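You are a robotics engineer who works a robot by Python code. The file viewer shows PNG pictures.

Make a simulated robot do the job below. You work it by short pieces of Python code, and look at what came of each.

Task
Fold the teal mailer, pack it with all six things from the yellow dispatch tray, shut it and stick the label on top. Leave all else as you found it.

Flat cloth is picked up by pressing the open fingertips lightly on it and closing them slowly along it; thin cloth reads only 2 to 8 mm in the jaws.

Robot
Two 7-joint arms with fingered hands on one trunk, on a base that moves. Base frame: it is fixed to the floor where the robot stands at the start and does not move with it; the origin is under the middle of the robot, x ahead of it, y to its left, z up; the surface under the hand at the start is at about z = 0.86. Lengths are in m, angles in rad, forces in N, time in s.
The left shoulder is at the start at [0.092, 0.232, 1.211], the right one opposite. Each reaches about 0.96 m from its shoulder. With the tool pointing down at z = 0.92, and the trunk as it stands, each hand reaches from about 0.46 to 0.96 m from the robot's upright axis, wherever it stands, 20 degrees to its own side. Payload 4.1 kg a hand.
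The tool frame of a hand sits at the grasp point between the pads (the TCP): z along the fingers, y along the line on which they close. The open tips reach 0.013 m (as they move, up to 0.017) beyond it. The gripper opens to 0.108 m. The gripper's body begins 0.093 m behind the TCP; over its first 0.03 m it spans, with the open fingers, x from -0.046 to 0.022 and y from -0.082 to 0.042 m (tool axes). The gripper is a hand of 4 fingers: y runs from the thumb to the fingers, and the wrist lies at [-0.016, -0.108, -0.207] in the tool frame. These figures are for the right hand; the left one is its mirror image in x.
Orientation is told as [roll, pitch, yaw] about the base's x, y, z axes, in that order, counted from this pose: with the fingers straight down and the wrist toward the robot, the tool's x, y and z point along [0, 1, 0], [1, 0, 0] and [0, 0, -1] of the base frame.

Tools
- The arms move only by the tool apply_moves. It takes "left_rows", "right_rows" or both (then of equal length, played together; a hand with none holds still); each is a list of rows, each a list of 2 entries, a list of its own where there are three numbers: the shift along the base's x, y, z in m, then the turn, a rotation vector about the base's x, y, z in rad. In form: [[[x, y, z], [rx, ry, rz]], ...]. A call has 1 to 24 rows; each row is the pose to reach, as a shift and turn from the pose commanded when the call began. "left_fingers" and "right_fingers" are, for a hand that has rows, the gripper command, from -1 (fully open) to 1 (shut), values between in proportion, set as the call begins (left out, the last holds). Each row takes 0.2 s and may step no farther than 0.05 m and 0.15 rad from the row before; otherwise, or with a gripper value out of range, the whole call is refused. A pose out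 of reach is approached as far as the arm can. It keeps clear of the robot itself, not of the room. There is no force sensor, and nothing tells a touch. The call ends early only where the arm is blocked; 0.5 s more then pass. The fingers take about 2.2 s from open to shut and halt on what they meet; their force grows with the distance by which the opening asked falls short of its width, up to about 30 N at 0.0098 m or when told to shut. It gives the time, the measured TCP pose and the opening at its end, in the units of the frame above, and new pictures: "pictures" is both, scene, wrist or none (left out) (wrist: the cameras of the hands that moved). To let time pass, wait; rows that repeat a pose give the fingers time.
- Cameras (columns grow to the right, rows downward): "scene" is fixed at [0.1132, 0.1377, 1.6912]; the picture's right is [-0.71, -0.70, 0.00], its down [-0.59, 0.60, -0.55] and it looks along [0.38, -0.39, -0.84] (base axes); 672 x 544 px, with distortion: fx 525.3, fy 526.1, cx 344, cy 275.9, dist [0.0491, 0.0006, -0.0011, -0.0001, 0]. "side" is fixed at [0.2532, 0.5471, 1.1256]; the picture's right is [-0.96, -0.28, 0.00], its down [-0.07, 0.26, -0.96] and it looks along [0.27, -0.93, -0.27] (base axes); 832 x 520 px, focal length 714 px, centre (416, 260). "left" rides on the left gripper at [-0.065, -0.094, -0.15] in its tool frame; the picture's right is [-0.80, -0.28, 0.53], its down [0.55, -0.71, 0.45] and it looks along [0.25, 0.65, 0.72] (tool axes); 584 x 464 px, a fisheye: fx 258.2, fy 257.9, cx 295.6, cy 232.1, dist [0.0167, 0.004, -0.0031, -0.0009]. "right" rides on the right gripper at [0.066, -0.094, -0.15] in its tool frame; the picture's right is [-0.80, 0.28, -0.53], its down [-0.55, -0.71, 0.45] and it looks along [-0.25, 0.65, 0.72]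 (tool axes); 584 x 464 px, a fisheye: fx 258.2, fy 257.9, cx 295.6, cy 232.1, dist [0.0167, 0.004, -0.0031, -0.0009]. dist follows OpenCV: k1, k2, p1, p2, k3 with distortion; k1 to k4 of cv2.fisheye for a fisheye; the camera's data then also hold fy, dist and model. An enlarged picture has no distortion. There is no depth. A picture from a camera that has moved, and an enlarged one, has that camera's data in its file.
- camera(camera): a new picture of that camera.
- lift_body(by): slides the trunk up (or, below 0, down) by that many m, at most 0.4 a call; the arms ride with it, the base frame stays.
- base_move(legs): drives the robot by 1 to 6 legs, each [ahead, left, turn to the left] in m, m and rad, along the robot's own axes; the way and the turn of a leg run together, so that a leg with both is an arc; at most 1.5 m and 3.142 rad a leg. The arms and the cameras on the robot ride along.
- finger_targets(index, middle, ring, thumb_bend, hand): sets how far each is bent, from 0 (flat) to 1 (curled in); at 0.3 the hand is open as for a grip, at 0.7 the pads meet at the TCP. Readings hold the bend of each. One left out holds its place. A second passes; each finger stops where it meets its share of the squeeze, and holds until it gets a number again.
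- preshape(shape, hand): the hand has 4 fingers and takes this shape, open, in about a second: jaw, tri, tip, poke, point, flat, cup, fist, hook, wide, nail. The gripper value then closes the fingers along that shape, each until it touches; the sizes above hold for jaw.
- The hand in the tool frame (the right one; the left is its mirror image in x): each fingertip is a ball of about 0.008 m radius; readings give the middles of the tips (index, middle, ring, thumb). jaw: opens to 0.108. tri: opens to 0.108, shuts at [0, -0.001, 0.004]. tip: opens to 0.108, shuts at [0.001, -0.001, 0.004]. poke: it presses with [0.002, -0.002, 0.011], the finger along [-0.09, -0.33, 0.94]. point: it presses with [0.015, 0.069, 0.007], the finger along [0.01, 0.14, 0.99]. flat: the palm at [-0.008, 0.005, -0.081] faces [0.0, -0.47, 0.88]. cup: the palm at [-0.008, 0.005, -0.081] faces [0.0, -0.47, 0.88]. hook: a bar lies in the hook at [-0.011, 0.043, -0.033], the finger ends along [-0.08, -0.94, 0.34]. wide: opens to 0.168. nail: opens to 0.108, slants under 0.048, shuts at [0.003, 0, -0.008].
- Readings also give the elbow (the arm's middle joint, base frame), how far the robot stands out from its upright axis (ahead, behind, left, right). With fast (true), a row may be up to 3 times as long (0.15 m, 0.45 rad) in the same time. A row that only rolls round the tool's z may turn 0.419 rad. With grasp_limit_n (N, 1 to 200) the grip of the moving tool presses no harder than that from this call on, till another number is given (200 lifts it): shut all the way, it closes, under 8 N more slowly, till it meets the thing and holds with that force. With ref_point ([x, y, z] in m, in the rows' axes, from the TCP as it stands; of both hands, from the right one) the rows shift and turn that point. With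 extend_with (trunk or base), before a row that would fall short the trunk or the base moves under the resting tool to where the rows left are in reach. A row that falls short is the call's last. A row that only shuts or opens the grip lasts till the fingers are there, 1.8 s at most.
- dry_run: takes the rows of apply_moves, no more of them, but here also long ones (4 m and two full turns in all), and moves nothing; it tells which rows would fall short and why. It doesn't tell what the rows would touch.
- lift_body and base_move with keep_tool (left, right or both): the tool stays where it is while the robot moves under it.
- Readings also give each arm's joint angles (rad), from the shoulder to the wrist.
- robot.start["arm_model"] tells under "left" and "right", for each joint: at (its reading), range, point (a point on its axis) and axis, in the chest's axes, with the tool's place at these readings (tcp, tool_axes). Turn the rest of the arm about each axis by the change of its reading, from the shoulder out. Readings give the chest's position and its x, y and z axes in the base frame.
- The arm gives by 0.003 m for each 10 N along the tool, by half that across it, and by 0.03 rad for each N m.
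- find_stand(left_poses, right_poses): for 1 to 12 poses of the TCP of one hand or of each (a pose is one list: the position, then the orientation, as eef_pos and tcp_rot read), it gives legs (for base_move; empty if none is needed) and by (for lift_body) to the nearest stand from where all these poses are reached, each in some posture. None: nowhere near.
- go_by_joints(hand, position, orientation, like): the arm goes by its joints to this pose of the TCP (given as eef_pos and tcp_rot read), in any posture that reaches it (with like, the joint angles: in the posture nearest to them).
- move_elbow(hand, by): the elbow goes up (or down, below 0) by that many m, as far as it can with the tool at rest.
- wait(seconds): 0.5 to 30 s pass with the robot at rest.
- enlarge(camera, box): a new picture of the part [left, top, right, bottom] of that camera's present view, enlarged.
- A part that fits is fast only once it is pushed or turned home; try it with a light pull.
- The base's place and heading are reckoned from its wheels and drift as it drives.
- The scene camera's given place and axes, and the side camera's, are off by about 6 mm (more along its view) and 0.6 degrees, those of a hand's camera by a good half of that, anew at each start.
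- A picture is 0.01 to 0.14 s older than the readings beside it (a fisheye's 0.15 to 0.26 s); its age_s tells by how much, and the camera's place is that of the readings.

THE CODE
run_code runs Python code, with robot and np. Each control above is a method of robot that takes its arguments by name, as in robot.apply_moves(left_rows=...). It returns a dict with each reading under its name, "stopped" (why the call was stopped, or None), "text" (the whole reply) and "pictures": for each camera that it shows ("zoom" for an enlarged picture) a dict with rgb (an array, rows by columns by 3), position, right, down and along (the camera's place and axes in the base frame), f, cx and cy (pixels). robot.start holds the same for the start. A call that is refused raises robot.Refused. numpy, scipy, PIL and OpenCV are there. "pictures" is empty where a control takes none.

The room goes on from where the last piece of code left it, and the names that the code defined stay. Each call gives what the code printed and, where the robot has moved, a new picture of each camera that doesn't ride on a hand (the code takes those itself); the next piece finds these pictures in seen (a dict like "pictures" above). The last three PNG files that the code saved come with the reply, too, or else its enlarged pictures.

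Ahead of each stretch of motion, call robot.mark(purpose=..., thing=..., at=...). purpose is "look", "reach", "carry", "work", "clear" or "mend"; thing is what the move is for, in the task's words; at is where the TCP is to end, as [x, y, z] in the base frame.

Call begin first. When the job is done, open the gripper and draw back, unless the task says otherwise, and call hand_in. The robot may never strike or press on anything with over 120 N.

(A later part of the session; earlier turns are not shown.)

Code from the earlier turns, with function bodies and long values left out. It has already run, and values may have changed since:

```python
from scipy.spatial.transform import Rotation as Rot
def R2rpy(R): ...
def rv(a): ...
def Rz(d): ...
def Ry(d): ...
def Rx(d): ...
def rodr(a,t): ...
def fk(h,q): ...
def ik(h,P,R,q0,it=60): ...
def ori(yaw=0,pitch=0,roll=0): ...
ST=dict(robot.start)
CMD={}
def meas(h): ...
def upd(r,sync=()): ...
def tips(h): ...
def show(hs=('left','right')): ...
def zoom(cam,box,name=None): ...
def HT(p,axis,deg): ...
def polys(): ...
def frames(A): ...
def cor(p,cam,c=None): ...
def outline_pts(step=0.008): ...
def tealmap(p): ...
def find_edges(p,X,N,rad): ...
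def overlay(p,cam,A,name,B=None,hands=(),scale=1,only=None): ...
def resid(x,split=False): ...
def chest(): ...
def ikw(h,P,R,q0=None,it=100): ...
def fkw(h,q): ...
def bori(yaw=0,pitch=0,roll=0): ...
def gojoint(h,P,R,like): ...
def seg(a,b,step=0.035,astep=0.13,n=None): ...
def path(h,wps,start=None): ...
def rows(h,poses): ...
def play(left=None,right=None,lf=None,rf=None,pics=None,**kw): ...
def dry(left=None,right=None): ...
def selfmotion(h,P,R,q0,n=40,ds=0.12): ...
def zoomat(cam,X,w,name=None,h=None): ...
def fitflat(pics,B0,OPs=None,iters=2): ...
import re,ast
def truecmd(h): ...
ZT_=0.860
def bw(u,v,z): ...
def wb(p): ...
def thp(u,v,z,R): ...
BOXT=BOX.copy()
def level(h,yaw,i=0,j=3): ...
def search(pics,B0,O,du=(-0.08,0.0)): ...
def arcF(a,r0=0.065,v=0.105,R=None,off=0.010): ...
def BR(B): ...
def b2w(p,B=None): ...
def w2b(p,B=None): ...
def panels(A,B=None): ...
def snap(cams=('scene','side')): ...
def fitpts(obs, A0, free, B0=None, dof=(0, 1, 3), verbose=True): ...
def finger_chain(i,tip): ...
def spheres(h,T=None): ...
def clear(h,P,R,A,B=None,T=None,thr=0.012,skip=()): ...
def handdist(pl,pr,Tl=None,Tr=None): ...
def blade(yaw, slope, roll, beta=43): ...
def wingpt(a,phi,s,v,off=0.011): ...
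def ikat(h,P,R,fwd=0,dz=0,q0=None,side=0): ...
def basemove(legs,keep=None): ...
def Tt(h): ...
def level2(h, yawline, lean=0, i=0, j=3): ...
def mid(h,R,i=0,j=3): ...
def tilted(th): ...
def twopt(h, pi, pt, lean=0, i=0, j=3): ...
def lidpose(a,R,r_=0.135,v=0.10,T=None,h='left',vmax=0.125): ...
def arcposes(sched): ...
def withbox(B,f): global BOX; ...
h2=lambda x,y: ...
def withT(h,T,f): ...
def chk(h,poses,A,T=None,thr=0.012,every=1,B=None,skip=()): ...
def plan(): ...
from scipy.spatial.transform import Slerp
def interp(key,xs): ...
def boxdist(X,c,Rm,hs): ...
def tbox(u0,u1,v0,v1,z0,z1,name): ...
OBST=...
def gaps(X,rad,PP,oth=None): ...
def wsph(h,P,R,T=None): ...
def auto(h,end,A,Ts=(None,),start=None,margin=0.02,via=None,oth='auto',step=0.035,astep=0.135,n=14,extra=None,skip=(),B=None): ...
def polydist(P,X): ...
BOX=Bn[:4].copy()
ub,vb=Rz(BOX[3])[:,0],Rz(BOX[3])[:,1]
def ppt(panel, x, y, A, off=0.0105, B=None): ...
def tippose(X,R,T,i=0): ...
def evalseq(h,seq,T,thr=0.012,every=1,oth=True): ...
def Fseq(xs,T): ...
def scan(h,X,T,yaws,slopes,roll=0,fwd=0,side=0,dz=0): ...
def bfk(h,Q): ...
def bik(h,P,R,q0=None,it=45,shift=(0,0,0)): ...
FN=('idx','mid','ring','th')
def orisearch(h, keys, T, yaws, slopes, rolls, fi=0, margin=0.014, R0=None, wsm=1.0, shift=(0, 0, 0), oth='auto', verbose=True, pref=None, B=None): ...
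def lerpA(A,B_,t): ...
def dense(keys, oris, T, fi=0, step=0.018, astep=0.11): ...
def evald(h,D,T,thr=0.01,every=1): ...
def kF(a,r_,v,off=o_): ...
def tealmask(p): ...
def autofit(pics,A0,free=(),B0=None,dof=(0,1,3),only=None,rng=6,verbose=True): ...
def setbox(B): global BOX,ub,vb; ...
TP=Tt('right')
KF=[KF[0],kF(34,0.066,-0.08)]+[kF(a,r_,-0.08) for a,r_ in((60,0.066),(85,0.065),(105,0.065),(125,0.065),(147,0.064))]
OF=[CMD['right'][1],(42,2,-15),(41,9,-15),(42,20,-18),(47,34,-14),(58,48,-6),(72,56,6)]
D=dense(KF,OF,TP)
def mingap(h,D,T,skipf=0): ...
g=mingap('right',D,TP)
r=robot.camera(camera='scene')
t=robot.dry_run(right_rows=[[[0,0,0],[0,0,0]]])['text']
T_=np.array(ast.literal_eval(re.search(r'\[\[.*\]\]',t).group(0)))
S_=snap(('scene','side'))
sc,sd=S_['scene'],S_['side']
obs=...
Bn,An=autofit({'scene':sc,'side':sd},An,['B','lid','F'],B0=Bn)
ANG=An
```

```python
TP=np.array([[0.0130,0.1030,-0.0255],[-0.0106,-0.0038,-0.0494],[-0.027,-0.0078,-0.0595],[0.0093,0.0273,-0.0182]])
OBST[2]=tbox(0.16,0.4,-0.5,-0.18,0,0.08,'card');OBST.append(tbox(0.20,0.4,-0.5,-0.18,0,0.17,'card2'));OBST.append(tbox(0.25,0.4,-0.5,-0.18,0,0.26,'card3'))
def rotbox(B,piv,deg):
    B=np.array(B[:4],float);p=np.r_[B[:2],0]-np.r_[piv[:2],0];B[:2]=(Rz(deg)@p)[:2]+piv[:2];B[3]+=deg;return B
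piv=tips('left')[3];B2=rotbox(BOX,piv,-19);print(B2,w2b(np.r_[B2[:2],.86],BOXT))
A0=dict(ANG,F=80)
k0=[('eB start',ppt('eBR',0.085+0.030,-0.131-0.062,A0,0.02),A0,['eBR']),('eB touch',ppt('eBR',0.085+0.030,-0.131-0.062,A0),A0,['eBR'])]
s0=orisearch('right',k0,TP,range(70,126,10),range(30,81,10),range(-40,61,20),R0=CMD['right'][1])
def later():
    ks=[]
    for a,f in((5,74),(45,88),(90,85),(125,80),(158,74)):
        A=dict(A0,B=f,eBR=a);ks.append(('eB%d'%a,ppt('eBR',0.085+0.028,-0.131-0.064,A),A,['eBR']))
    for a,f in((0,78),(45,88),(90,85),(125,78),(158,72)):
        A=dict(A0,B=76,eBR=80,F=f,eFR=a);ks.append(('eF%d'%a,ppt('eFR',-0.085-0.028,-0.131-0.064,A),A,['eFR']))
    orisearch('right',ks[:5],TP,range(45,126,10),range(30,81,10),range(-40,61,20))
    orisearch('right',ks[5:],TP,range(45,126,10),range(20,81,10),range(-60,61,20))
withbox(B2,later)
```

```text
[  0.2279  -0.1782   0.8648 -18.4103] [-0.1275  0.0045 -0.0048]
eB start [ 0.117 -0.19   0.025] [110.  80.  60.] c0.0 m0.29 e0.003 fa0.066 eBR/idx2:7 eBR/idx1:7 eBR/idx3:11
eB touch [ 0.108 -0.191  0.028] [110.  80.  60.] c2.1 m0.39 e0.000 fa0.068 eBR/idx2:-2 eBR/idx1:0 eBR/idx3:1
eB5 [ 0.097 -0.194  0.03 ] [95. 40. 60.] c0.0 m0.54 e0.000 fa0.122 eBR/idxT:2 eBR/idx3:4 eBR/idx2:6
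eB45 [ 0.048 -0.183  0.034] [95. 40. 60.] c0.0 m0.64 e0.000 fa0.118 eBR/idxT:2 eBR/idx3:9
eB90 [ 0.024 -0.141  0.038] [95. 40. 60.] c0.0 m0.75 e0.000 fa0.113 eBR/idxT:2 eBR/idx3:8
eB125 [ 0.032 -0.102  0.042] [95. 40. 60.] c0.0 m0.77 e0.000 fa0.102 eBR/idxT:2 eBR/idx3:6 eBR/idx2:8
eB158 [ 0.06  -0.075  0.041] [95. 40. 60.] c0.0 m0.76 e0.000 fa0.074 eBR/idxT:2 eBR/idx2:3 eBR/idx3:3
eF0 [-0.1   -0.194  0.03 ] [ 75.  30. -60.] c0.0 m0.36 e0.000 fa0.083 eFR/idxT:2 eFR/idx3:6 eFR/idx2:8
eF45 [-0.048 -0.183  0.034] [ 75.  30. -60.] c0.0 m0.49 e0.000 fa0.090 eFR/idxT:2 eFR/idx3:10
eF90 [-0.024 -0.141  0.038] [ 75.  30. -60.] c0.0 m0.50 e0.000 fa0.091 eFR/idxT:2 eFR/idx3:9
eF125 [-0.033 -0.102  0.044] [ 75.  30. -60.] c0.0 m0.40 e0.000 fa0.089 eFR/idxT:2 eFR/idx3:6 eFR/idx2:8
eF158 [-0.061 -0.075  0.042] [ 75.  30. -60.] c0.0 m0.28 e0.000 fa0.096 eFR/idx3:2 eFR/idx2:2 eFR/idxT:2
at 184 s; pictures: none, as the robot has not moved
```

```python
def eB(a,f,r_=0.064,z=0.028,off=0.0105,A=None): return ('eBR',0.085+z,-0.131-r_,off,dict(A0 if A is None else A,B=f,eBR=a))
X0=ppt('eBR',0.085+0.028,-0.131-0.064,A0,0.026)
for o in((85,40,60),(90,45,60),(80,45,55)):
    P,R=tippose(X0,blade(*o),TP);evalseq('right',[(o,(P,R),A0)],TP,thr=0.025)
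Rst=blade(86,44,60);st=tippose(X0,Rst,TP)
app=auto('right',st,dict(A0,F=88),Ts=(TP,),via=[-ub*0.06-vb*0.2,-vb*0.15+ub*0.04],margin=0.02)
chk('right',app,dict(A0,F=85),T=TP,thr=0.018,every=2)
Rend=withbox(B2,lambda:blade(95,42,60));sl=Slerp([0,1],Rot.from_matrix(np.array([Rst,Rend])))
sw=[];n=9
for k in range(0,n+1):
    t=k/n;Bk=rotbox(BOX,piv,-19*t);A=dict(A0,eBR=-4+14*min(1,2*t),B=72+2*t)
    sw.append(tippose(ppt('eBR',0.085+0.028,-0.131-0.064,A,B=Bk),sl(t).as_matrix(),TP))
    if k%3==0: print(k,clear('right',*sw[-1],A,B=Bk,T=TP),'|',clear('left',*meas('left'),A,B=Bk,thr=0.02,skip=('base',)))
dry(right=app+sw);print(len(app))
```

```text
(85, 40, 60) [ 0.122 -0.192  0.022] e0.053 m0.18 elb [-0.31 -0.29  0.24] eBR/idx2:14 eBR/idx3:16 eBR/idx1:17 iR/ring3:10 iR/ring2:10 iR/thT:13 table/ring1:8 
(90, 45, 60) [ 0.122 -0.192  0.022] e0.063 m0.17 elb [-0.3  -0.28  0.25] eBR/idx2:15 eBR/idx1:16 eBR/idx3:17 iR/thT:18 iR/ring3:21 iR/ring2:21 table/idxT:14 
(80, 45, 55) [ 0.122 -0.192  0.022] e0.024 m0.28 elb [-0.3  -0.28  0.24] eBR/idx2:11 eBR/idx1:12 eBR/idx3:15 iR/thT:15 iR/ring2:15 iR/ring3:17 table/idxT:14 
auto: worst shortfall mm 0.8 min gap 4.7 [ 0.01 -0.07  0.22  0.01 -0.01 -0.01  0.14 -0.09  0.04 -0.01  0.01 -0.02]
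0 e0.000 m0.34 elb [-0.49 -0.47  0.34] F/idxT:2 F/idx3:3 F/idx2:8 eFR/mid2:11 eFR/mid1:11 eFR/ring1:14
2 e0.000 m0.55 elb [-0.48 -0.47  0.32] 
4 e0.000 m0.66 elb [-0.43 -0.44  0.32] 
6 e0.000 m0.50 elb [-0.37 -0.39  0.31] 
8 e0.021 m0.17 elb [-0.27 -0.24  0.32] 
10 e0.048 m0.17 elb [-0.28 -0.24  0.28] eBR/idx2:14 eBR/idx1:15 eBR/idx3:16 iR/ring2:17 iR/thT:17 iR/ring3:17 table/idxT:14
0 eBR/idx2:-1 eBR/idx3:1 eBR/idxT:2 | table/thT:2
3 eBR/idxT:2 eBR/idx2:3 eBR/idx3:4 | table/thT:2
6 eBR/idxT:2 eBR/idx3:4 eBR/idx2:6 | table/thT:2
9 eBR/idxT:2 eBR/idx3:5 eBR/idx2:6 | table/thT:2
right hand would fall short: row 9, 10, 11, 12, 13 (row 9: the arm is stretched; short by 0.013 m and 0.017 rad; another posture of the arm reaches the last pose; with extend_with the robot looks for a place from which the rows are in reach)
right fingertips at the last pose, as now bent (base frame): [[0.251, -0.388, 0.895], [0.189, -0.481, 0.915], [0.197, -0.499, 0.912], [0.192, -0.436, 0.899]]
11
at 186 s; pictures: scene, side
```

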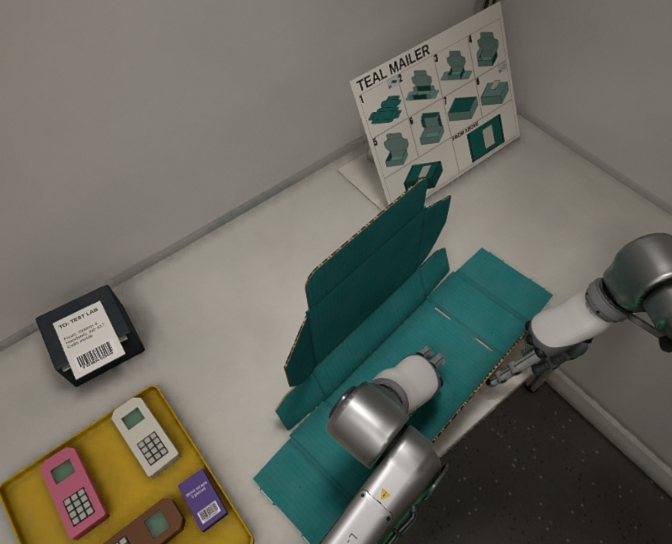

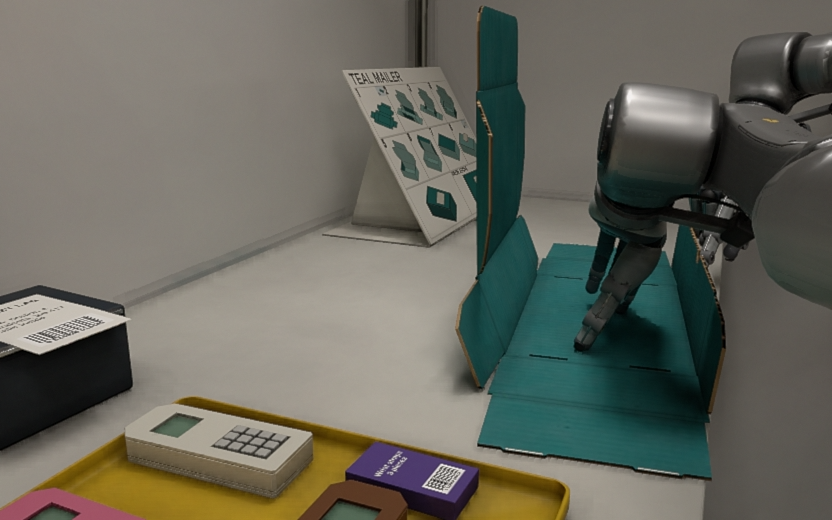

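```python
IDX={0.0:[0.013,0.104,-0.027],0.15:[0.0105,0.085,-0.007],0.3:[0.009,0.061,0.004]};THB={0.3:[-0.007,-0.061,0.002],0.9:[0.0093,0.0273,-0.0182]}
def Tshape(i,t): return np.array([IDX[i],TP[1],TP[2],THB[t]])
for i,t in((0.15,0.9),(0.15,0.3),(0.3,0.3)):
    T=Tshape(i,t);print('idx',i,'thumb',t)
    k0=[('touch',ppt('eBR',0.085+0.034,-0.131-0.066,A0,0.012),A0,['eBR'])]
    s0=orisearch('right',k0,T,range(30,101,10),range(10,81,10),range(0,81,20))
    def later():
        ks=[]
        for a,f in((5,74),(45,88),(90,85),(125,80),(158,74)):
            A=dict(A0,B=f,eBR=a);ks.append(('eB%d'%a,ppt('eBR',0.085+0.03,-0.131-0.064,A),A,['eBR']))
        orisearch('right',ks,T,range(35,116,10),range(10,71,10),range(-20,81,20),R0=s0[0][1])
    withbox(B2,later)
```

```text
idx 0.15 thumb 0.9
touch [ 0.111 -0.195  0.032] [100.  80.  80.] c0.1 m0.40 e0.000 fa0.067 eBR/idx2:1 eBR/idx3:1 eBR/idxT:4
eB5 [ 0.097 -0.194  0.032] [95. 70. 80.] c0.0 m0.65 e0.000 fa0.090 eBR/idx3:2 eBR/idx2:2 eBR/idxT:2
eB45 [ 0.048 -0.183  0.036] [95. 70. 80.] c0.0 m0.71 e0.000 fa0.083 eBR/idxT:2 eBR/idx3:6 eBR/idx2:9
eB90 [ 0.024 -0.141  0.04 ] [75. 70. 60.] c0.0 m0.46 e0.000 fa0.069 eBR/idxT:2 eBR/idx3:5 eBR/idx2:7
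eB125 [ 0.032 -0.102  0.044] [75. 70. 60.] c0.0 m0.48 e0.000 fa0.061 eBR/idxT:2 eBR/idx3:5 eBR/idx2:6
eB158 [ 0.06  -0.075  0.043] [55. 70. 40.] c0.0 m0.48 e0.000 fa0.059 eBR/idxT:2 eBR/idx3:6 eBR/idx2:8
idx 0.15 thumb 0.3
touch [ 0.111 -0.195  0.032] [100.  80.  80.] c0.1 m0.40 e0.000 fa0.067 eBR/idx2:1 eBR/idx3:1 eBR/idxT:4
eB5 [ 0.097 -0.194  0.032] [95. 70. 80.] c0.0 m0.65 e0.000 fa0.090 eBR/idx3:2 eBR/idx2:2 eBR/idxT:2
eB45 [ 0.048 -0.183  0.036] [95. 70. 80.] c0.0 m0.71 e0.000 fa0.083 eBR/idxT:2 eBR/idx3:6 eBR/idx2:9
eB90 [ 0.024 -0.141  0.04 ] [75. 70. 60.] c0.0 m0.46 e0.000 fa0.069 eBR/idxT:2 eBR/idx3:5 eBR/idx2:7
eB125 [ 0.032 -0.102  0.044] [75. 70. 60.] c0.0 m0.48 e0.000 fa0.061 eBR/idxT:2 eBR/idx3:5 eBR/idx2:6
eB158 [ 0.06  -0.075  0.043] [55. 70. 40.] c0.0 m0.48 e0.000 fa0.059 eBR/idxT:2 eBR/idx3:6 eBR/idx2:8
idx 0.3 thumb 0.3
touch [ 0.111 -0.195  0.032] [90. 80. 80.] c0.0 m0.39 e0.000 fa0.059 eBR/idxT:4 eBR/idx3:6 eBR/idx2:7
eB5 [ 0.097 -0.194  0.032] [55. 60. 80.] c0.0 m0.63 e0.000 fa0.110 eBR/idx3:2 eBR/idx2:2 eBR/idxT:2
eB45 [ 0.048 -0.183  0.036] [55. 60. 80.] c0.0 m0.44 e0.000 fa0.098 eBR/idxT:2 eBR/idx3:8
eB90 [ 0.024 -0.141  0.04 ] [55. 60. 80.] c0.0 m0.32 e0.000 fa0.096 eBR/idxT:2 eBR/idx3:9
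eB125 [ 0.032 -0.102  0.044] [55. 60. 80.] c0.0 m0.34 e0.000 fa0.086 eBR/idxT:2 eBR/idx3:7 eBR/idx2:11
eB158 [ 0.06  -0.075  0.043] [55. 60. 80.] c0.0 m0.44 e0.000 fa0.073 eBR/idxT:2 eBR/idx3:5 eBR/idx2:7
at 186 s; pictures: none, as the robot has not moved
```

```python
Pc,Rc=CMD['right']
robot.mark(purpose='clear',thing='teal mailer',at=[float(a) for a in Pc-ub*0.035-vb*0.03+[0,0,0.05]])
play(right=path('right',[(Pc-ub*0.02-vb*0.005+[0,0,0.005],None,0.011),(Pc-ub*0.035-vb*0.03+[0,0,0.05],None,0.03)]))
upd(robot.finger_targets(index=0.3,thumb_bend=0.3,hand='right'));print(ST['right_bend'],Tt('right'),ST['time_s'])
S_=snap(('scene','side'));sc,sd=S_['scene'],S_['side']
Bn,An=autofit(S_,dict(ANG,F=80),['B','lid','F'],rng=9);setbox(Bn);ANG=An
overlay(sd,'side',ANG,'b.png',hands=('left','right'),scale=2)
TQ=Tshape(0.3,0.3);A0=dict(ANG)
X0=ppt('eBR',0.085+0.032,-0.131-0.066,A0,0.024)
for o in((40,60,80),(50,60,80),(60,60,80),(60,70,80)):
    P,R=tippose(X0,blade(*o),TQ);evalseq('right',[(o,(P,R),A0)],TQ,thr=0.025)
```

```text
[0.27, 0.93, 0.95, 0.31] [[ 0.0091  0.067   0.002 ]
 [-0.0102 -0.0042 -0.0508]
 [-0.027  -0.0078 -0.0595]
 [-0.0072 -0.0576  0.0032]] 188.9
[ 0.2585 -0.1883  0.8648  0.4948] T [-0.0958 -0.0015] 8.2 {'F': 78.8, 'B': 70.0, 'wL': 20.0, 'lid': 18.0, 'eBL': -5.4, 'eBR': -4.0} n [153, 188] med 0.56
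(40, 60, 80) [ 0.122 -0.194  0.025] e0.000 m0.85 elb [-0.37 -0.38  0.26] eBR/idx2:7 eBR/idx3:9 eBR/idx1:12 table/idxT:17 
(50, 60, 80) [ 0.122 -0.194  0.025] e0.000 m0.73 elb [-0.35 -0.36  0.26] eBR/idx2:10 eBR/idx3:11 eBR/mid2:15 table/idxT:17 
(60, 60, 80) [ 0.122 -0.194  0.025] e0.000 m0.61 elb [-0.33 -0.33  0.27] eBR/idx2:13 eBR/idx3:13 eBR/idxT:16 table/idxT:17 
(60, 70, 80) [ 0.122 -0.194  0.025] e0.000 m0.58 elb [-0.31 -0.31  0.29] eBR/mid2:13 eBR/idx2:14 eBR/idx3:15 table/idxT:17
at 190 s; pictures: scene, side, b.png
```

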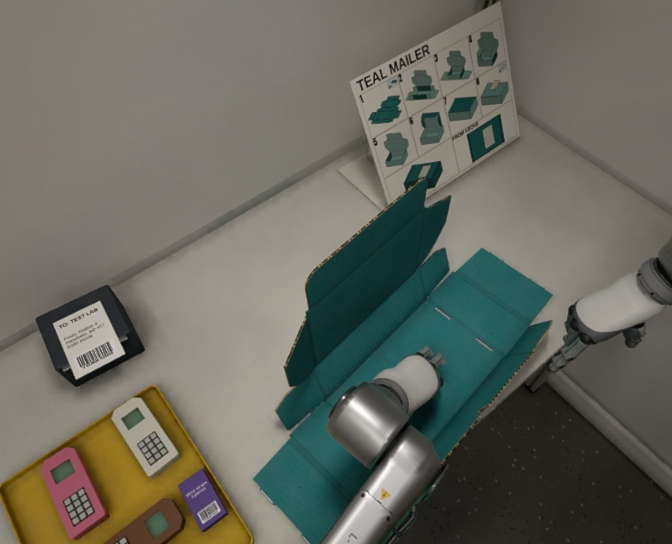

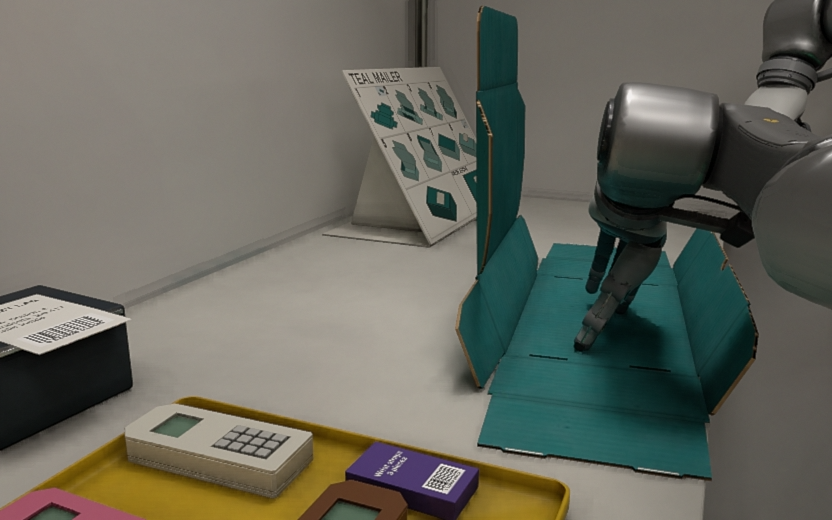

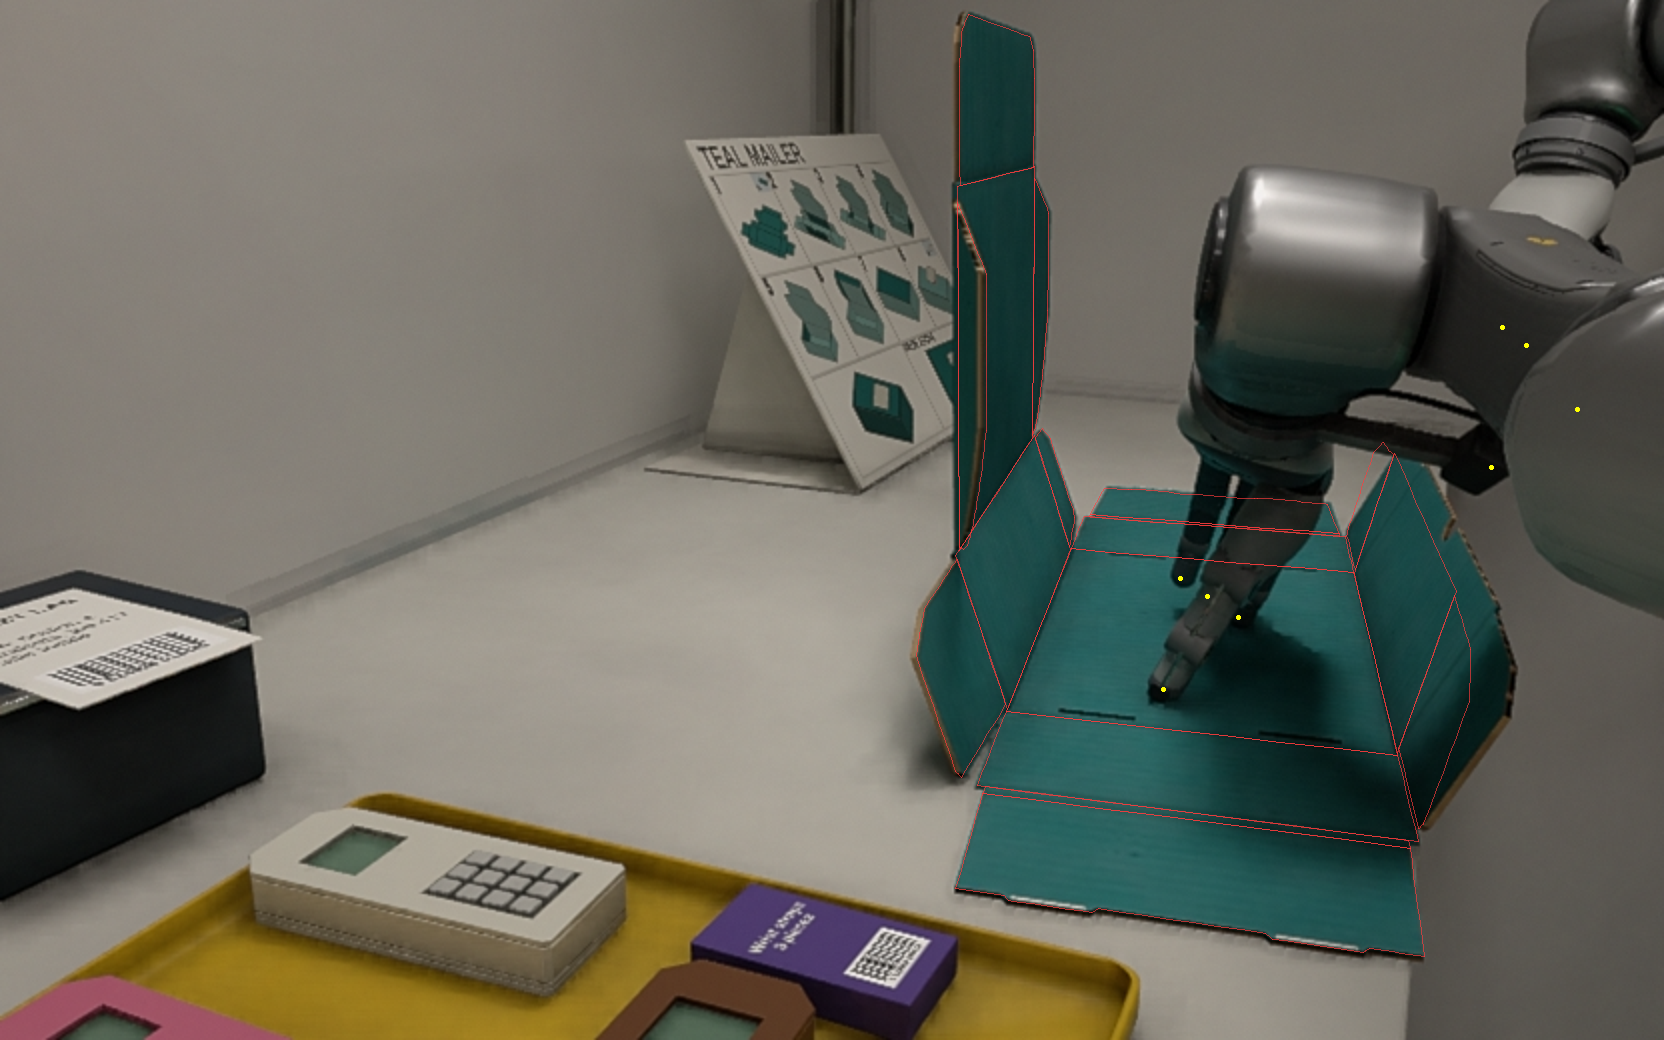

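```python
Bn,An=autofit(S_,dict(ANG,F=64),['B','lid','F']);setbox(Bn);ANG=An;A0=dict(ANG)
piv=tips('left')[3];B2=rotbox(BOX,piv,-20)
X0=ppt('eBR',0.085+0.032,-0.131-0.064,A0,0.024);Rst=blade(52,60,80);st=tippose(X0,Rst,TQ)
app=auto('right',st,A0,Ts=(TQ,),via=[-vb*0.15+[0,0,0.03],-vb*0.15+ub*0.04],margin=0.02)
chk('right',app,A0,T=TQ,thr=0.018,every=2)
Rend=withbox(B2,lambda:blade(58,60,80));sl=Slerp([0,1],Rot.from_matrix(np.array([Rst,Rend])))
sw=[];n=9
for k in range(0,n+1):
    t=k/n;Bk=rotbox(BOX,piv,-20*t);A=dict(A0,eBR=-4+10*min(1,2*t),B=71+2*t)
    sw.append(tippose(ppt('eBR',0.085+0.030,-0.131-0.062,A,B=Bk),sl(t).as_matrix(),TQ))
    if k%3==0: print(k,clear('right',*sw[-1],A,B=Bk,T=TQ),'|',clear('left',*meas('left'),A,B=Bk,thr=0.02,skip=('base',)))
t=robot.dry_run(right_rows=rows('right',app+sw))['text'];print(t[:300],len(app))
if t.startswith('every row'):
    robot.mark(purpose='reach',thing='teal mailer',at=[float(a) for a in st[0]])
    play(right=app);print(ST['right_bend'],Tt('right'),wb(tips('right')).round(3),w2b(ST['right_elbow'],BOXT))
    zoomat('scene',X0,160,'z1.png')
```

```text
[ 0.2586 -0.1884  0.8648  0.5147] T [-0.0957 -0.0015] 8.2 {'F': 66.9, 'B': 70.1, 'wL': 20.0, 'lid': 17.9, 'eBL': -5.4, 'eBR': -4.0} n [193, 240] med 0.51
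auto: worst shortfall mm 0.4 min gap 19.6 [-0.02 -0.06  0.1   0.01 -0.01 -0.    0.13 -0.12 -0.01 -0.   -0.   -0.01]
0 e0.000 m0.32 elb [-0.53 -0.49  0.37] 
2 e0.000 m0.59 elb [-0.49 -0.47  0.33] 
4 e0.000 m0.74 elb [-0.44 -0.45  0.31] 
6 e0.000 m0.68 elb [-0.38 -0.4   0.29] 
8 e0.000 m0.65 elb [-0.34 -0.35  0.27] 
10 e0.000 m0.70 elb [-0.34 -0.36  0.26] eBR/idx2:10 eBR/idx3:12 eBR/mid2:14 table/idxT:17
0 eBR/idx2:-3 eBR/idx3:-2 eBR/idxT:2 | table/thT:2
3 eBR/idx2:0 eBR/idx3:1 eBR/idxT:2 | table/thT:2
6 eBR/idx3:2 eBR/idx2:2 eBR/idxT:2 | table/thT:2
9 eBR/idxT:2 eBR/idx2:3 eBR/idx3:3 | table/thT:2
every row is in reach
right fingertips at the last pose, as now bent (base frame): [[0.254, -0.392, 0.891], [0.202, -0.423, 0.955], [0.192, -0.44, 0.955], [0.147, -0.369, 0.95]] 11
[0.3, 0.93, 0.95, 0.31] [[ 0.008   0.0624  0.0043]
 [-0.0102 -0.0042 -0.0508]
 [-0.027  -0.0078 -0.0595]
 [-0.0074 -0.0607  0.0022]] [[ 0.123 -0.193  0.023]
 [ 0.08  -0.235  0.088]
 [ 0.073 -0.253  0.087]
 [ 0.014 -0.195  0.082]] [-0.3414 -0.3611  0.3179]
at 194 s; pictures: scene, side, z1.png
```

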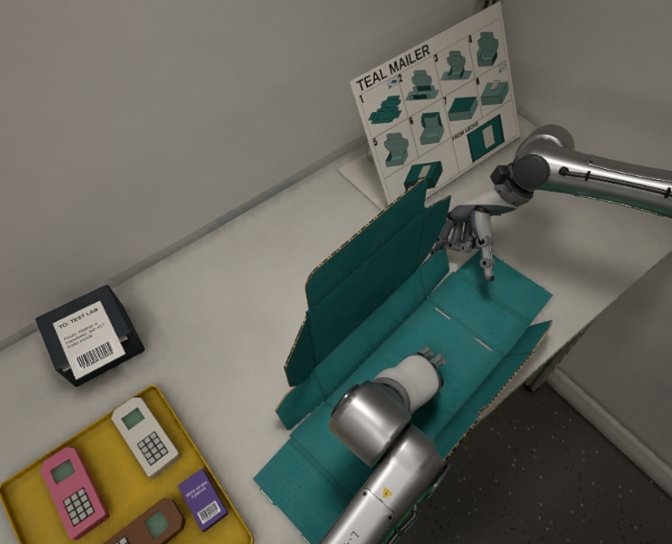

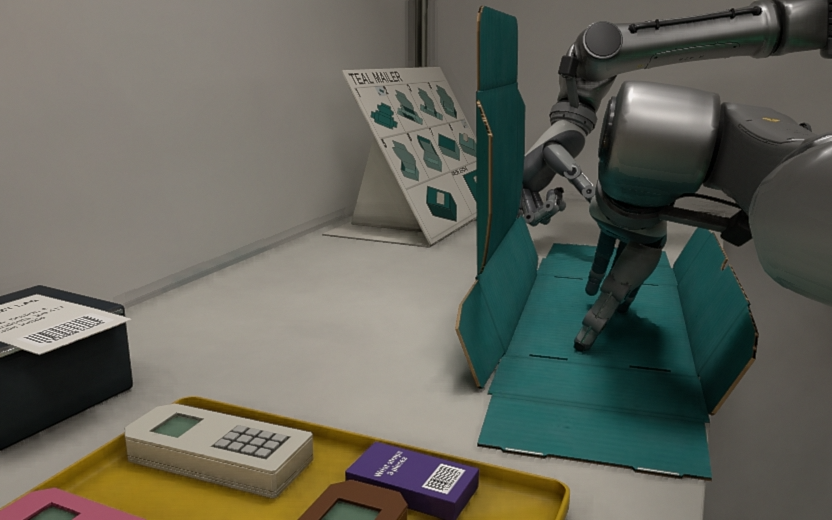

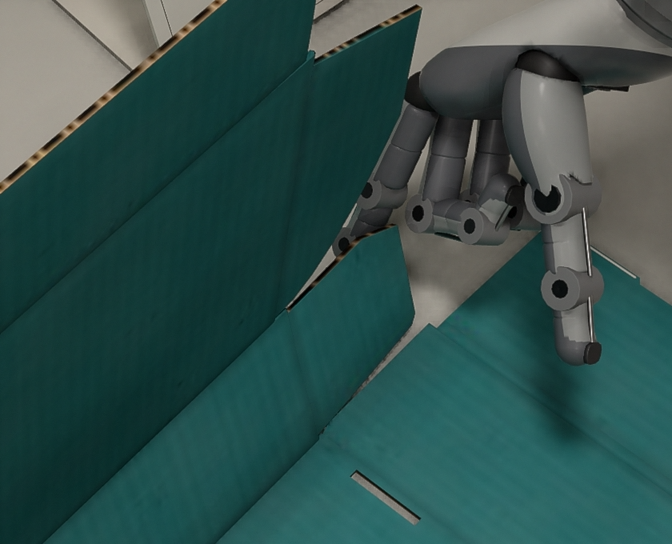

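```python
robot.mark(purpose='mend',thing='teal mailer',at=[float(a) for a in sw[-1][0]])
play(left=[(CMD['left'][0]+[0,0,0.004],CMD['left'][1])],right=[CMD['right']]+sw);show()
S_=snap(('scene','side'));sc,sd=S_['scene'],S_['side']
A_=dict(A0,eBR=8,B=73)
overlay(sd,'side',A_,'b.png',B=B2,hands=('left','right'),scale=2);overlay(sc,'scene',A_,'a.png',B=B2,hands=('left','right'),scale=2)
```

```text
left pos [0.2556, -0.1473, 0.8738] rot [ 17.   -2.7 -98.9] open 0.1001 jaw [0.31, 0.3, 0.3, 0.34] q [1.129, 0.534, -1.21, 1.77, 1.112, -0.845, -0.272] elbow [0.1101, 0.3015, 1.0696]
   err mm [ 2.  -0.6  1.9] deg [ 0.3 -0.3  0. ]
right pos [0.2002, -0.3811, 0.9244] rot [ 35.3  31.8 -19.7] open 0.1114 fingers [0.28, 0.93, 0.95, 0.31] q [1.138, 1.468, -1.354, 1.913, 1.784, -0.77, 1.175] elbow [-0.1657, -0.5941, 1.2316]
   err mm [0.3 1.7 1.7] deg [-0.1  0.  -0.2]
at 198 s; pictures: scene, side, b.png, a.png
```

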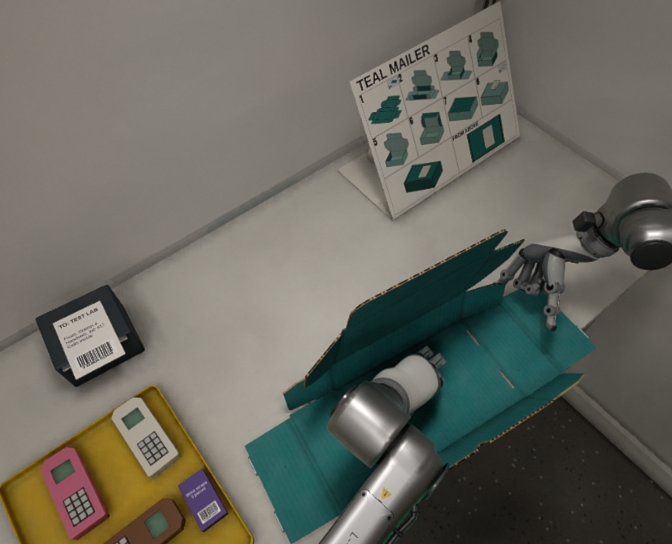

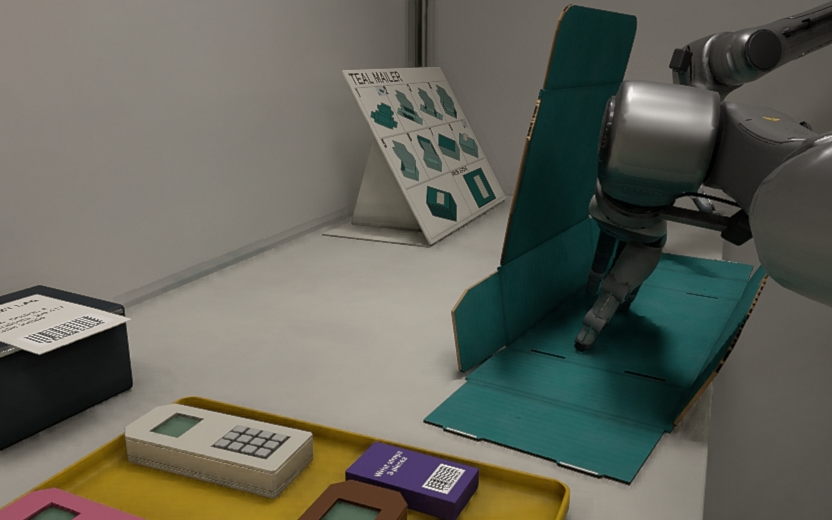

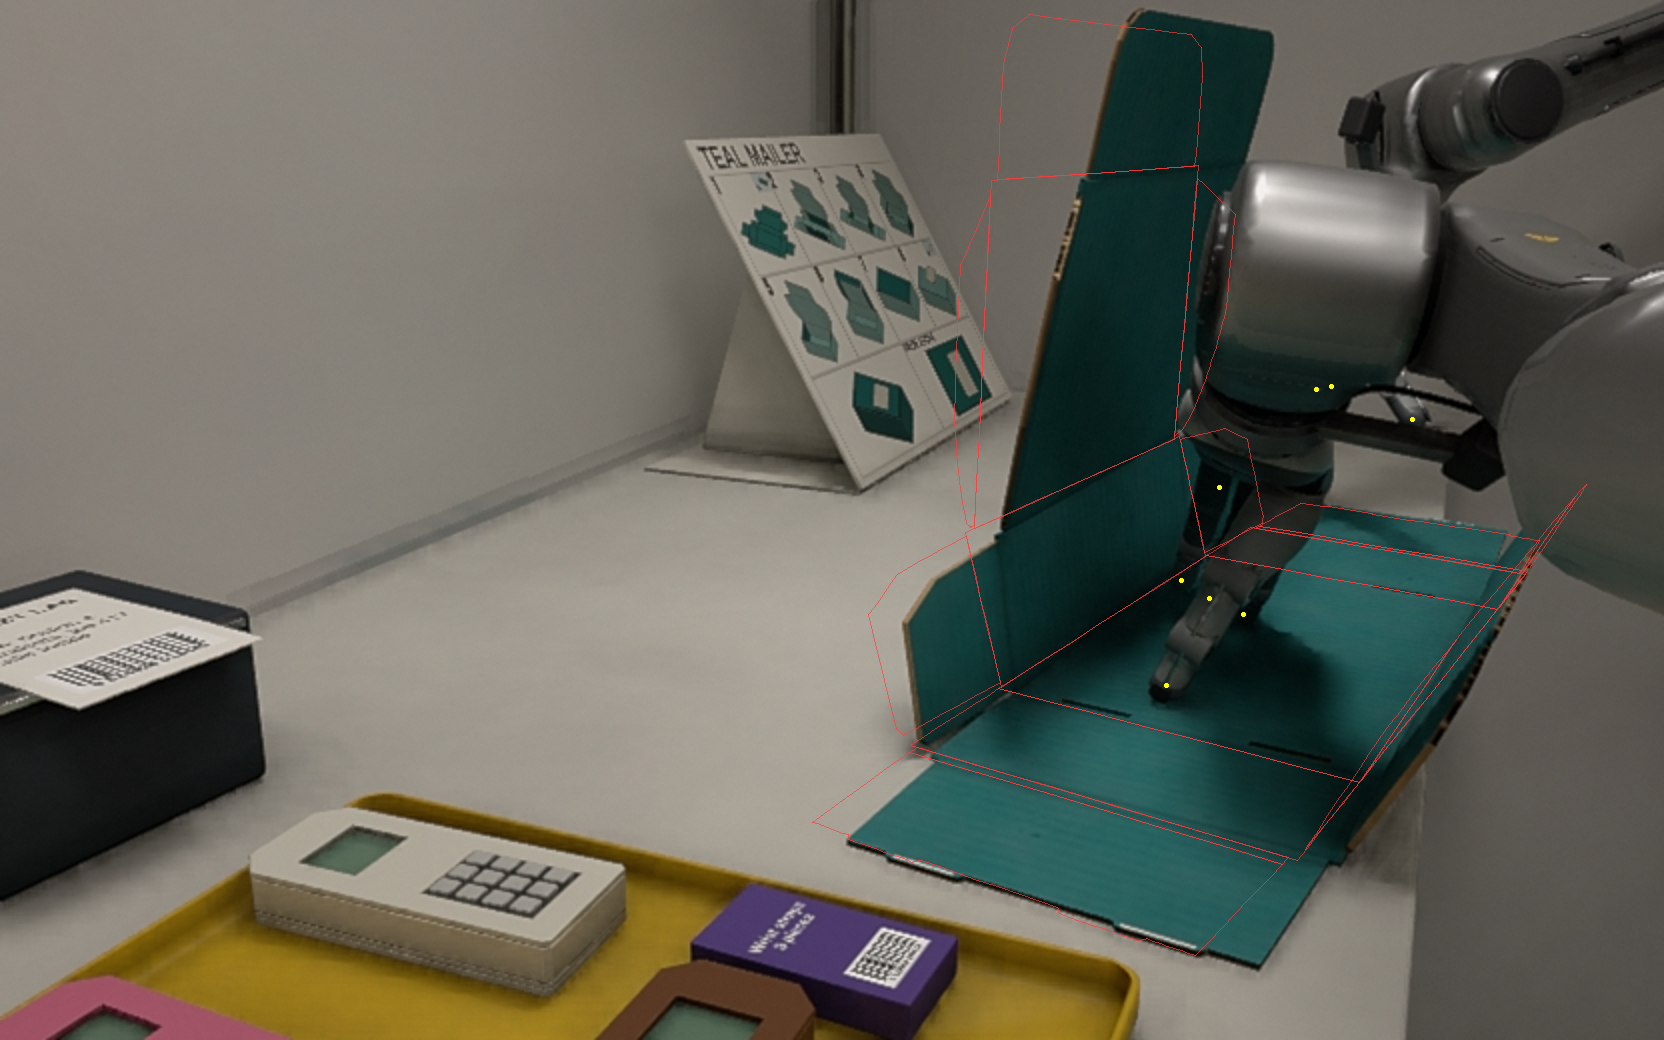

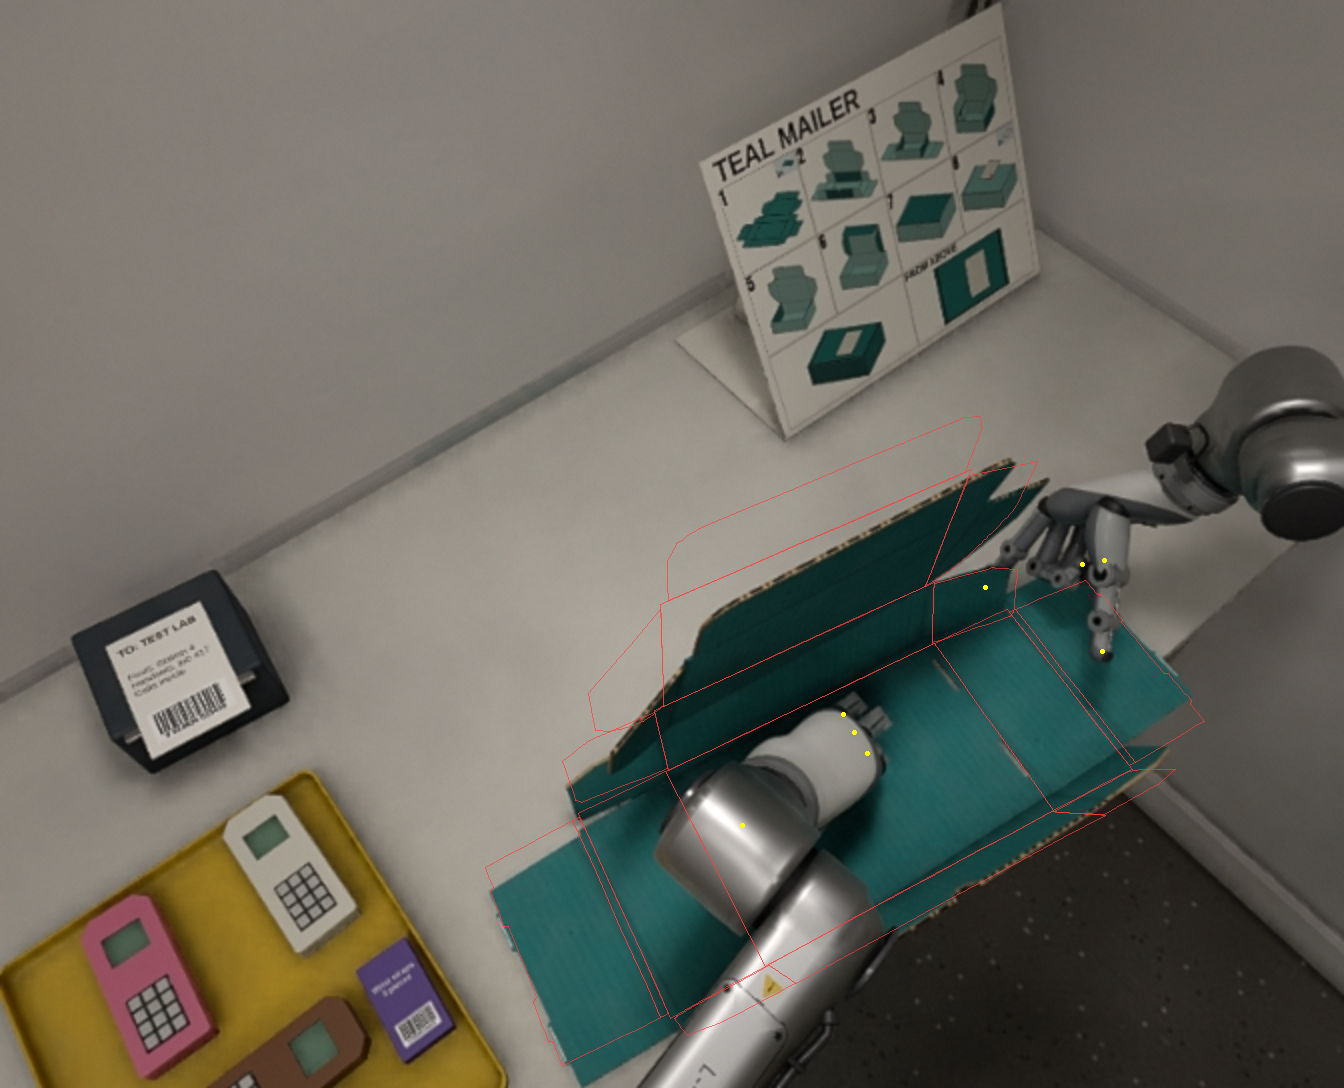

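```python
obs=[(sd,'side','iL',10,h2(848,840)),(sd,'side','iL',1,h2(1259,966)),(sc,'scene','iL',10,h2(491,890)),(sc,'scene','iR',1,h2(1190,700)),(sd,'side','eBL',3,h2(905,622)),(sc,'scene','wR',1,h2(1047,480)),(sd,'side','lid',2,h2(1080,180))]
Bn,An=fitpts(obs,dict(ANG,B=84),['B','lid'],B0=B2)
Bn,An=autofit(S_,An,['B','lid'],B0=Bn);setbox(Bn);ANG=An
print(wb(tips('right')).round(3),wb(tips('left')).round(3),Tt('left'))
TLh=Tt('left').copy()
for lean in(10,14,17):
    tl=tips('left');P,R=twopt('left',np.r_[tl[0][:2],ZT_+0.0102-0.001],np.r_[tl[3][:2],ZT_+0.0102],lean)
    print(lean,wb(P+TLh@R.T)[:,2].round(4),clear('left',P,R,dict(ANG,B=88),thr=0.02,skip=('base',)),np.round((P-CMD['left'][0])*1000,1))
zoomat('right',tips('right')[0],220,'z1.png');zoomat('scene',tips('right')[0],120,'z2.png')
```

```text
[  0.2266  -0.1786   0.8648 -15.5652   0.       0.    ] {'F': 66.9, 'B': 82.2, 'wL': 20.0, 'lid': 17.5, 'eBL': -5.4, 'eBR': -4.0} [-0.4  0.1  0.  -0.2 -0.7  1.   1.  -1.1  0.2 -0.   0.7  0.2 -0.6  1. ]
[  0.2264  -0.179    0.8648 -15.4072] T [-0.1289  0.0035] -7.8 {'F': 66.9, 'B': 82.4, 'wL': 20.0, 'lid': 18.2, 'eBL': -5.4, 'eBR': -4.0} n [175, 210] med 0.69
[[ 0.086 -0.195  0.034]
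 [ 0.041 -0.241  0.097]
 [ 0.035 -0.259  0.097]
 [-0.027 -0.202  0.091]] [[ 0.019 -0.023  0.011]
 [ 0.038 -0.022  0.017]
 [ 0.053 -0.021  0.025]
 [ 0.021  0.099  0.012]] [[-0.0091  0.0604  0.0032]
 [ 0.0107  0.0622  0.0032]
 [ 0.0278  0.0628  0.    ]
 [ 0.0076 -0.06    0.0012]]
10 [0.0092 0.0126 0.0187 0.0102] wL/wrist:-6 lid/wrist:10 T/wrist:13 table/idxT:1 [ 2.3 -0.7  0.1]
14 [0.0092 0.014  0.0212 0.0102] wL/wrist:7 table/idxT:1 [ 2.2 -0.6  0.1]
17 [0.0092 0.015  0.023  0.0102] wL/wrist:17 table/idxT:1 [ 2.  -0.6  0.2]
at 200 s; pictures: z1.png, z2.png
```

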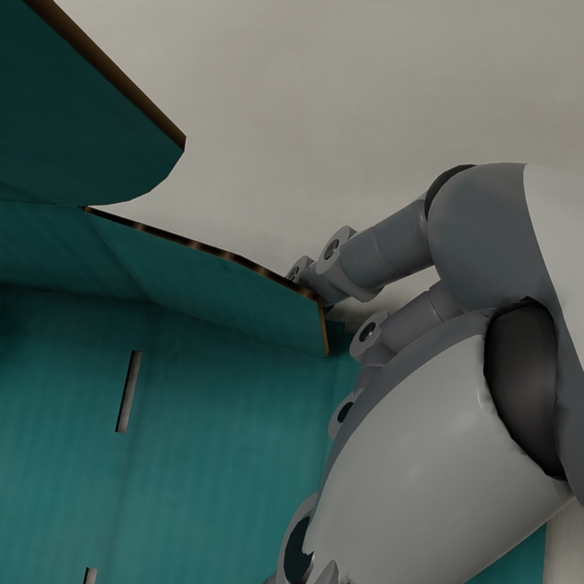

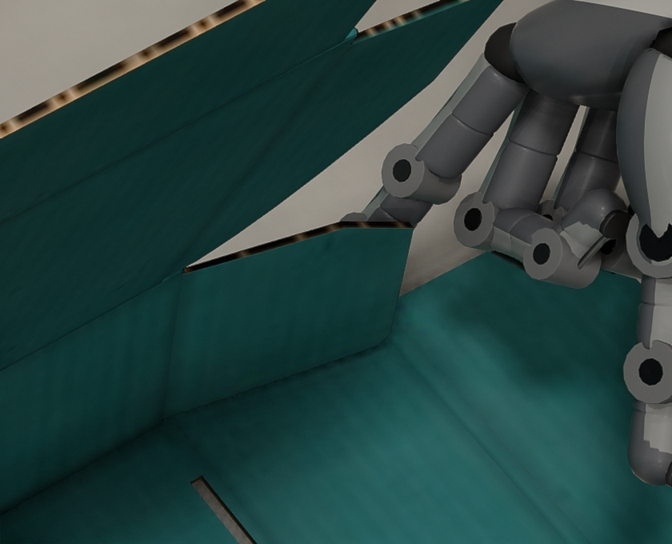

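```python
tl=tips('left');PL,RL=twopt('left',np.r_[tl[0][:2],ZT_+0.0102-0.0012],np.r_[tl[3][:2],ZT_+0.0102],15.5);PL=np.r_[CMD['left'][0][:2],PL[2]]
A0=dict(ANG);TQ=Tt('right').copy();TQ[0]=[0.0085,0.063,0.004]
KB=[(CMD['right'][0]+CMD['right'][1]@TQ[0],dict(A0,eBR=12)),eB(30,88,0.064,0.03),eB(60,88,0.064,0.028),eB(90,86,0.064,0.026),eB(125,82,0.064,0.024),eB(145,79,0.064,0.023),eB(163,76,0.064,0.022),eB(140,77,0.064,0.024),eB(110,77,0.064,0.026),eB(75,77,0.064,0.028,0.014)]
OB=[CMD['right'][1]]+[(58,60,80)]*3+[(56,60,78),(52,60,76),(48,60,74),(52,60,76),(56,60,74),(58,60,70)]
D=dense(KB,OB,TQ,step=0.017);evald('right',D,TQ,thr=0.012,every=2)
g=mingap('right',D,TQ);t=robot.dry_run(right_rows=rows('right',[p for p,_ in D[1:]][:24]))['text'];print(g,len(D),t[:200])
```

```text
0 [ 0.084 -0.198  0.031] e0.000 m0.63 elb [-0.47 -0.47  0.31] eBR/idxT:2 eBR/idx3:4 eBR/idx2:5 
2 [ 0.063 -0.191  0.035] e0.000 m0.59 elb [-0.48 -0.47  0.29] eBR/idxT:2 eBR/idx3:7 eBR/idx2:11 
4 [ 0.036 -0.171  0.034] e0.000 m0.47 elb [-0.49 -0.47  0.29] eBR/idxT:2 eBR/idx3:9 
6 [ 0.023 -0.141  0.035] e0.000 m0.40 elb [-0.48 -0.47  0.29] eBR/idxT:2 eBR/idx3:9 
8 [ 0.025 -0.115  0.036] e0.000 m0.38 elb [-0.47 -0.46  0.28] eBR/idxT:2 eBR/idx3:8 eBR/idx2:12 
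10 [ 0.037 -0.093  0.036] e0.000 m0.39 elb [-0.45 -0.45  0.28] eBR/idxT:2 eBR/idx3:6 eBR/idx2:9 
12 [ 0.053 -0.078  0.035] e0.000 m0.42 elb [-0.43 -0.44  0.27] eBR/idxT:2 eBR/idx3:5 eBR/idx2:7 
14 [ 0.051 -0.079  0.036] e0.000 m0.41 elb [-0.43 -0.44  0.27] eBR/idxT:2 eBR/idx3:6 eBR/idx2:8 
16 [ 0.033 -0.102  0.042] e0.000 m0.38 elb [-0.45 -0.46  0.29] eBR/idxT:2 eBR/idx3:7 eBR/idx2:11 
18 [ 0.027 -0.132  0.045] e0.000 m0.40 elb [-0.47 -0.47  0.3 ] eBR/idxT:4 eBR/idx3:9 
20 [ 0.034 -0.16   0.045] e0.000 m0.46 elb [-0.48 -0.47  0.3 ] eBR/idxT:6 eBR/idx3:11 
0.013267883910902578 21 every row is in reach
right fingertips at the last pose, as now bent (base frame): [[0.22, -0.341, 0.907], [0.169, -0.38, 0.969], [0.162, -0.399, 0.969], [0.104, -0.34, 0.957]]
at 202 s; pictures: scene, side
```

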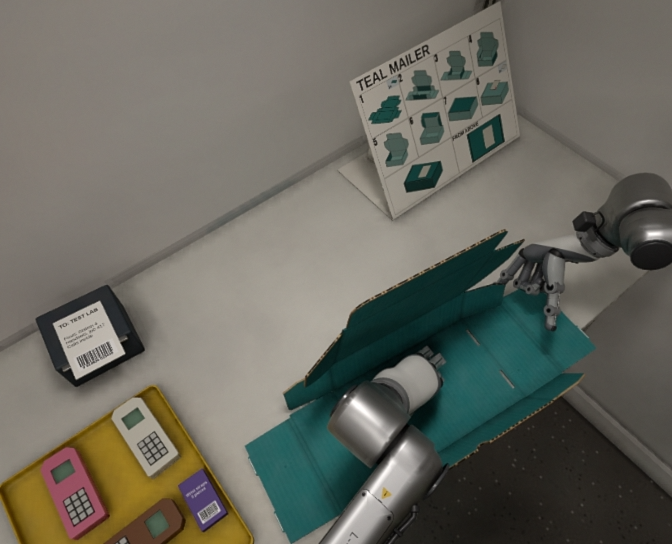

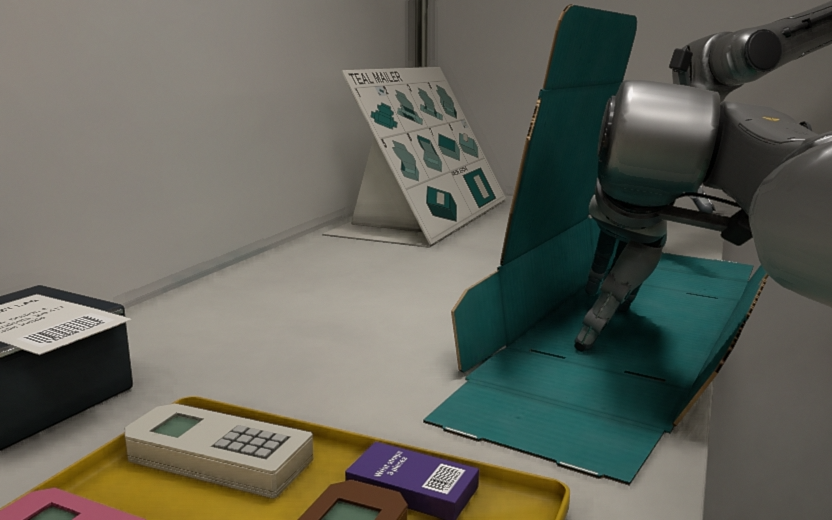

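```python
robot.mark(purpose='work',thing='teal mailer',at=[float(a) for a in D[11][0][0]])
play(left=[(PL+[0,0,-0.005],RL),(PL+[0,0,-0.009],RL)],right=[CMD['right']]*2+[p for p,_ in D[1:12]]);show();print(wb(tips('left')).round(3),D[11][1])
S_=snap(('scene','side','right'));sc,sd=S_['scene'],S_['side']
overlay(sc,'scene',D[11][1],'a.png',hands=('left','right'),scale=2);overlay(S_['right'],'right',D[11][1],'c.png',hands=('left','right'),scale=2)
```

```text
left pos [0.2538, -0.1498, 0.8733] rot [ 15.6  -2.8 -99.1] open 0.1014 jaw [0.32, 0.3, 0.3, 0.34] q [1.14, 0.525, -1.206, 1.749, 1.152, -0.848, -0.288] elbow [0.1123, 0.2965, 1.0718]
   err mm [ 0.2 -3.1 10.4] deg [-0.4 -0.3 -0.2]
right pos [0.1921, -0.2633, 0.9271] rot [ 34.2  30.  -18.4] open 0.109 fingers [0.3, 0.93, 0.95, 0.31] q [1.187, 1.358, -1.405, 2.142, 1.396, -0.761, 1.646] elbow [-0.1267, -0.5794, 1.2188]
   err mm [ 0.3 -0.2  0.9] deg [ 0.  -0.1  0.1]
[[ 0.018 -0.024  0.01 ]
 [ 0.037 -0.025  0.016]
 [ 0.052 -0.024  0.024]
 [ 0.02   0.098  0.012]] {'eBL': -5.443503480953702, 'B': 79.0, 'eBR': 145.0, 'lid': 18.209041632962364, 'F': 66.9359907074655, 'wL': 20.0}
at 207 s; pictures: scene, side, a.png, c.png
```

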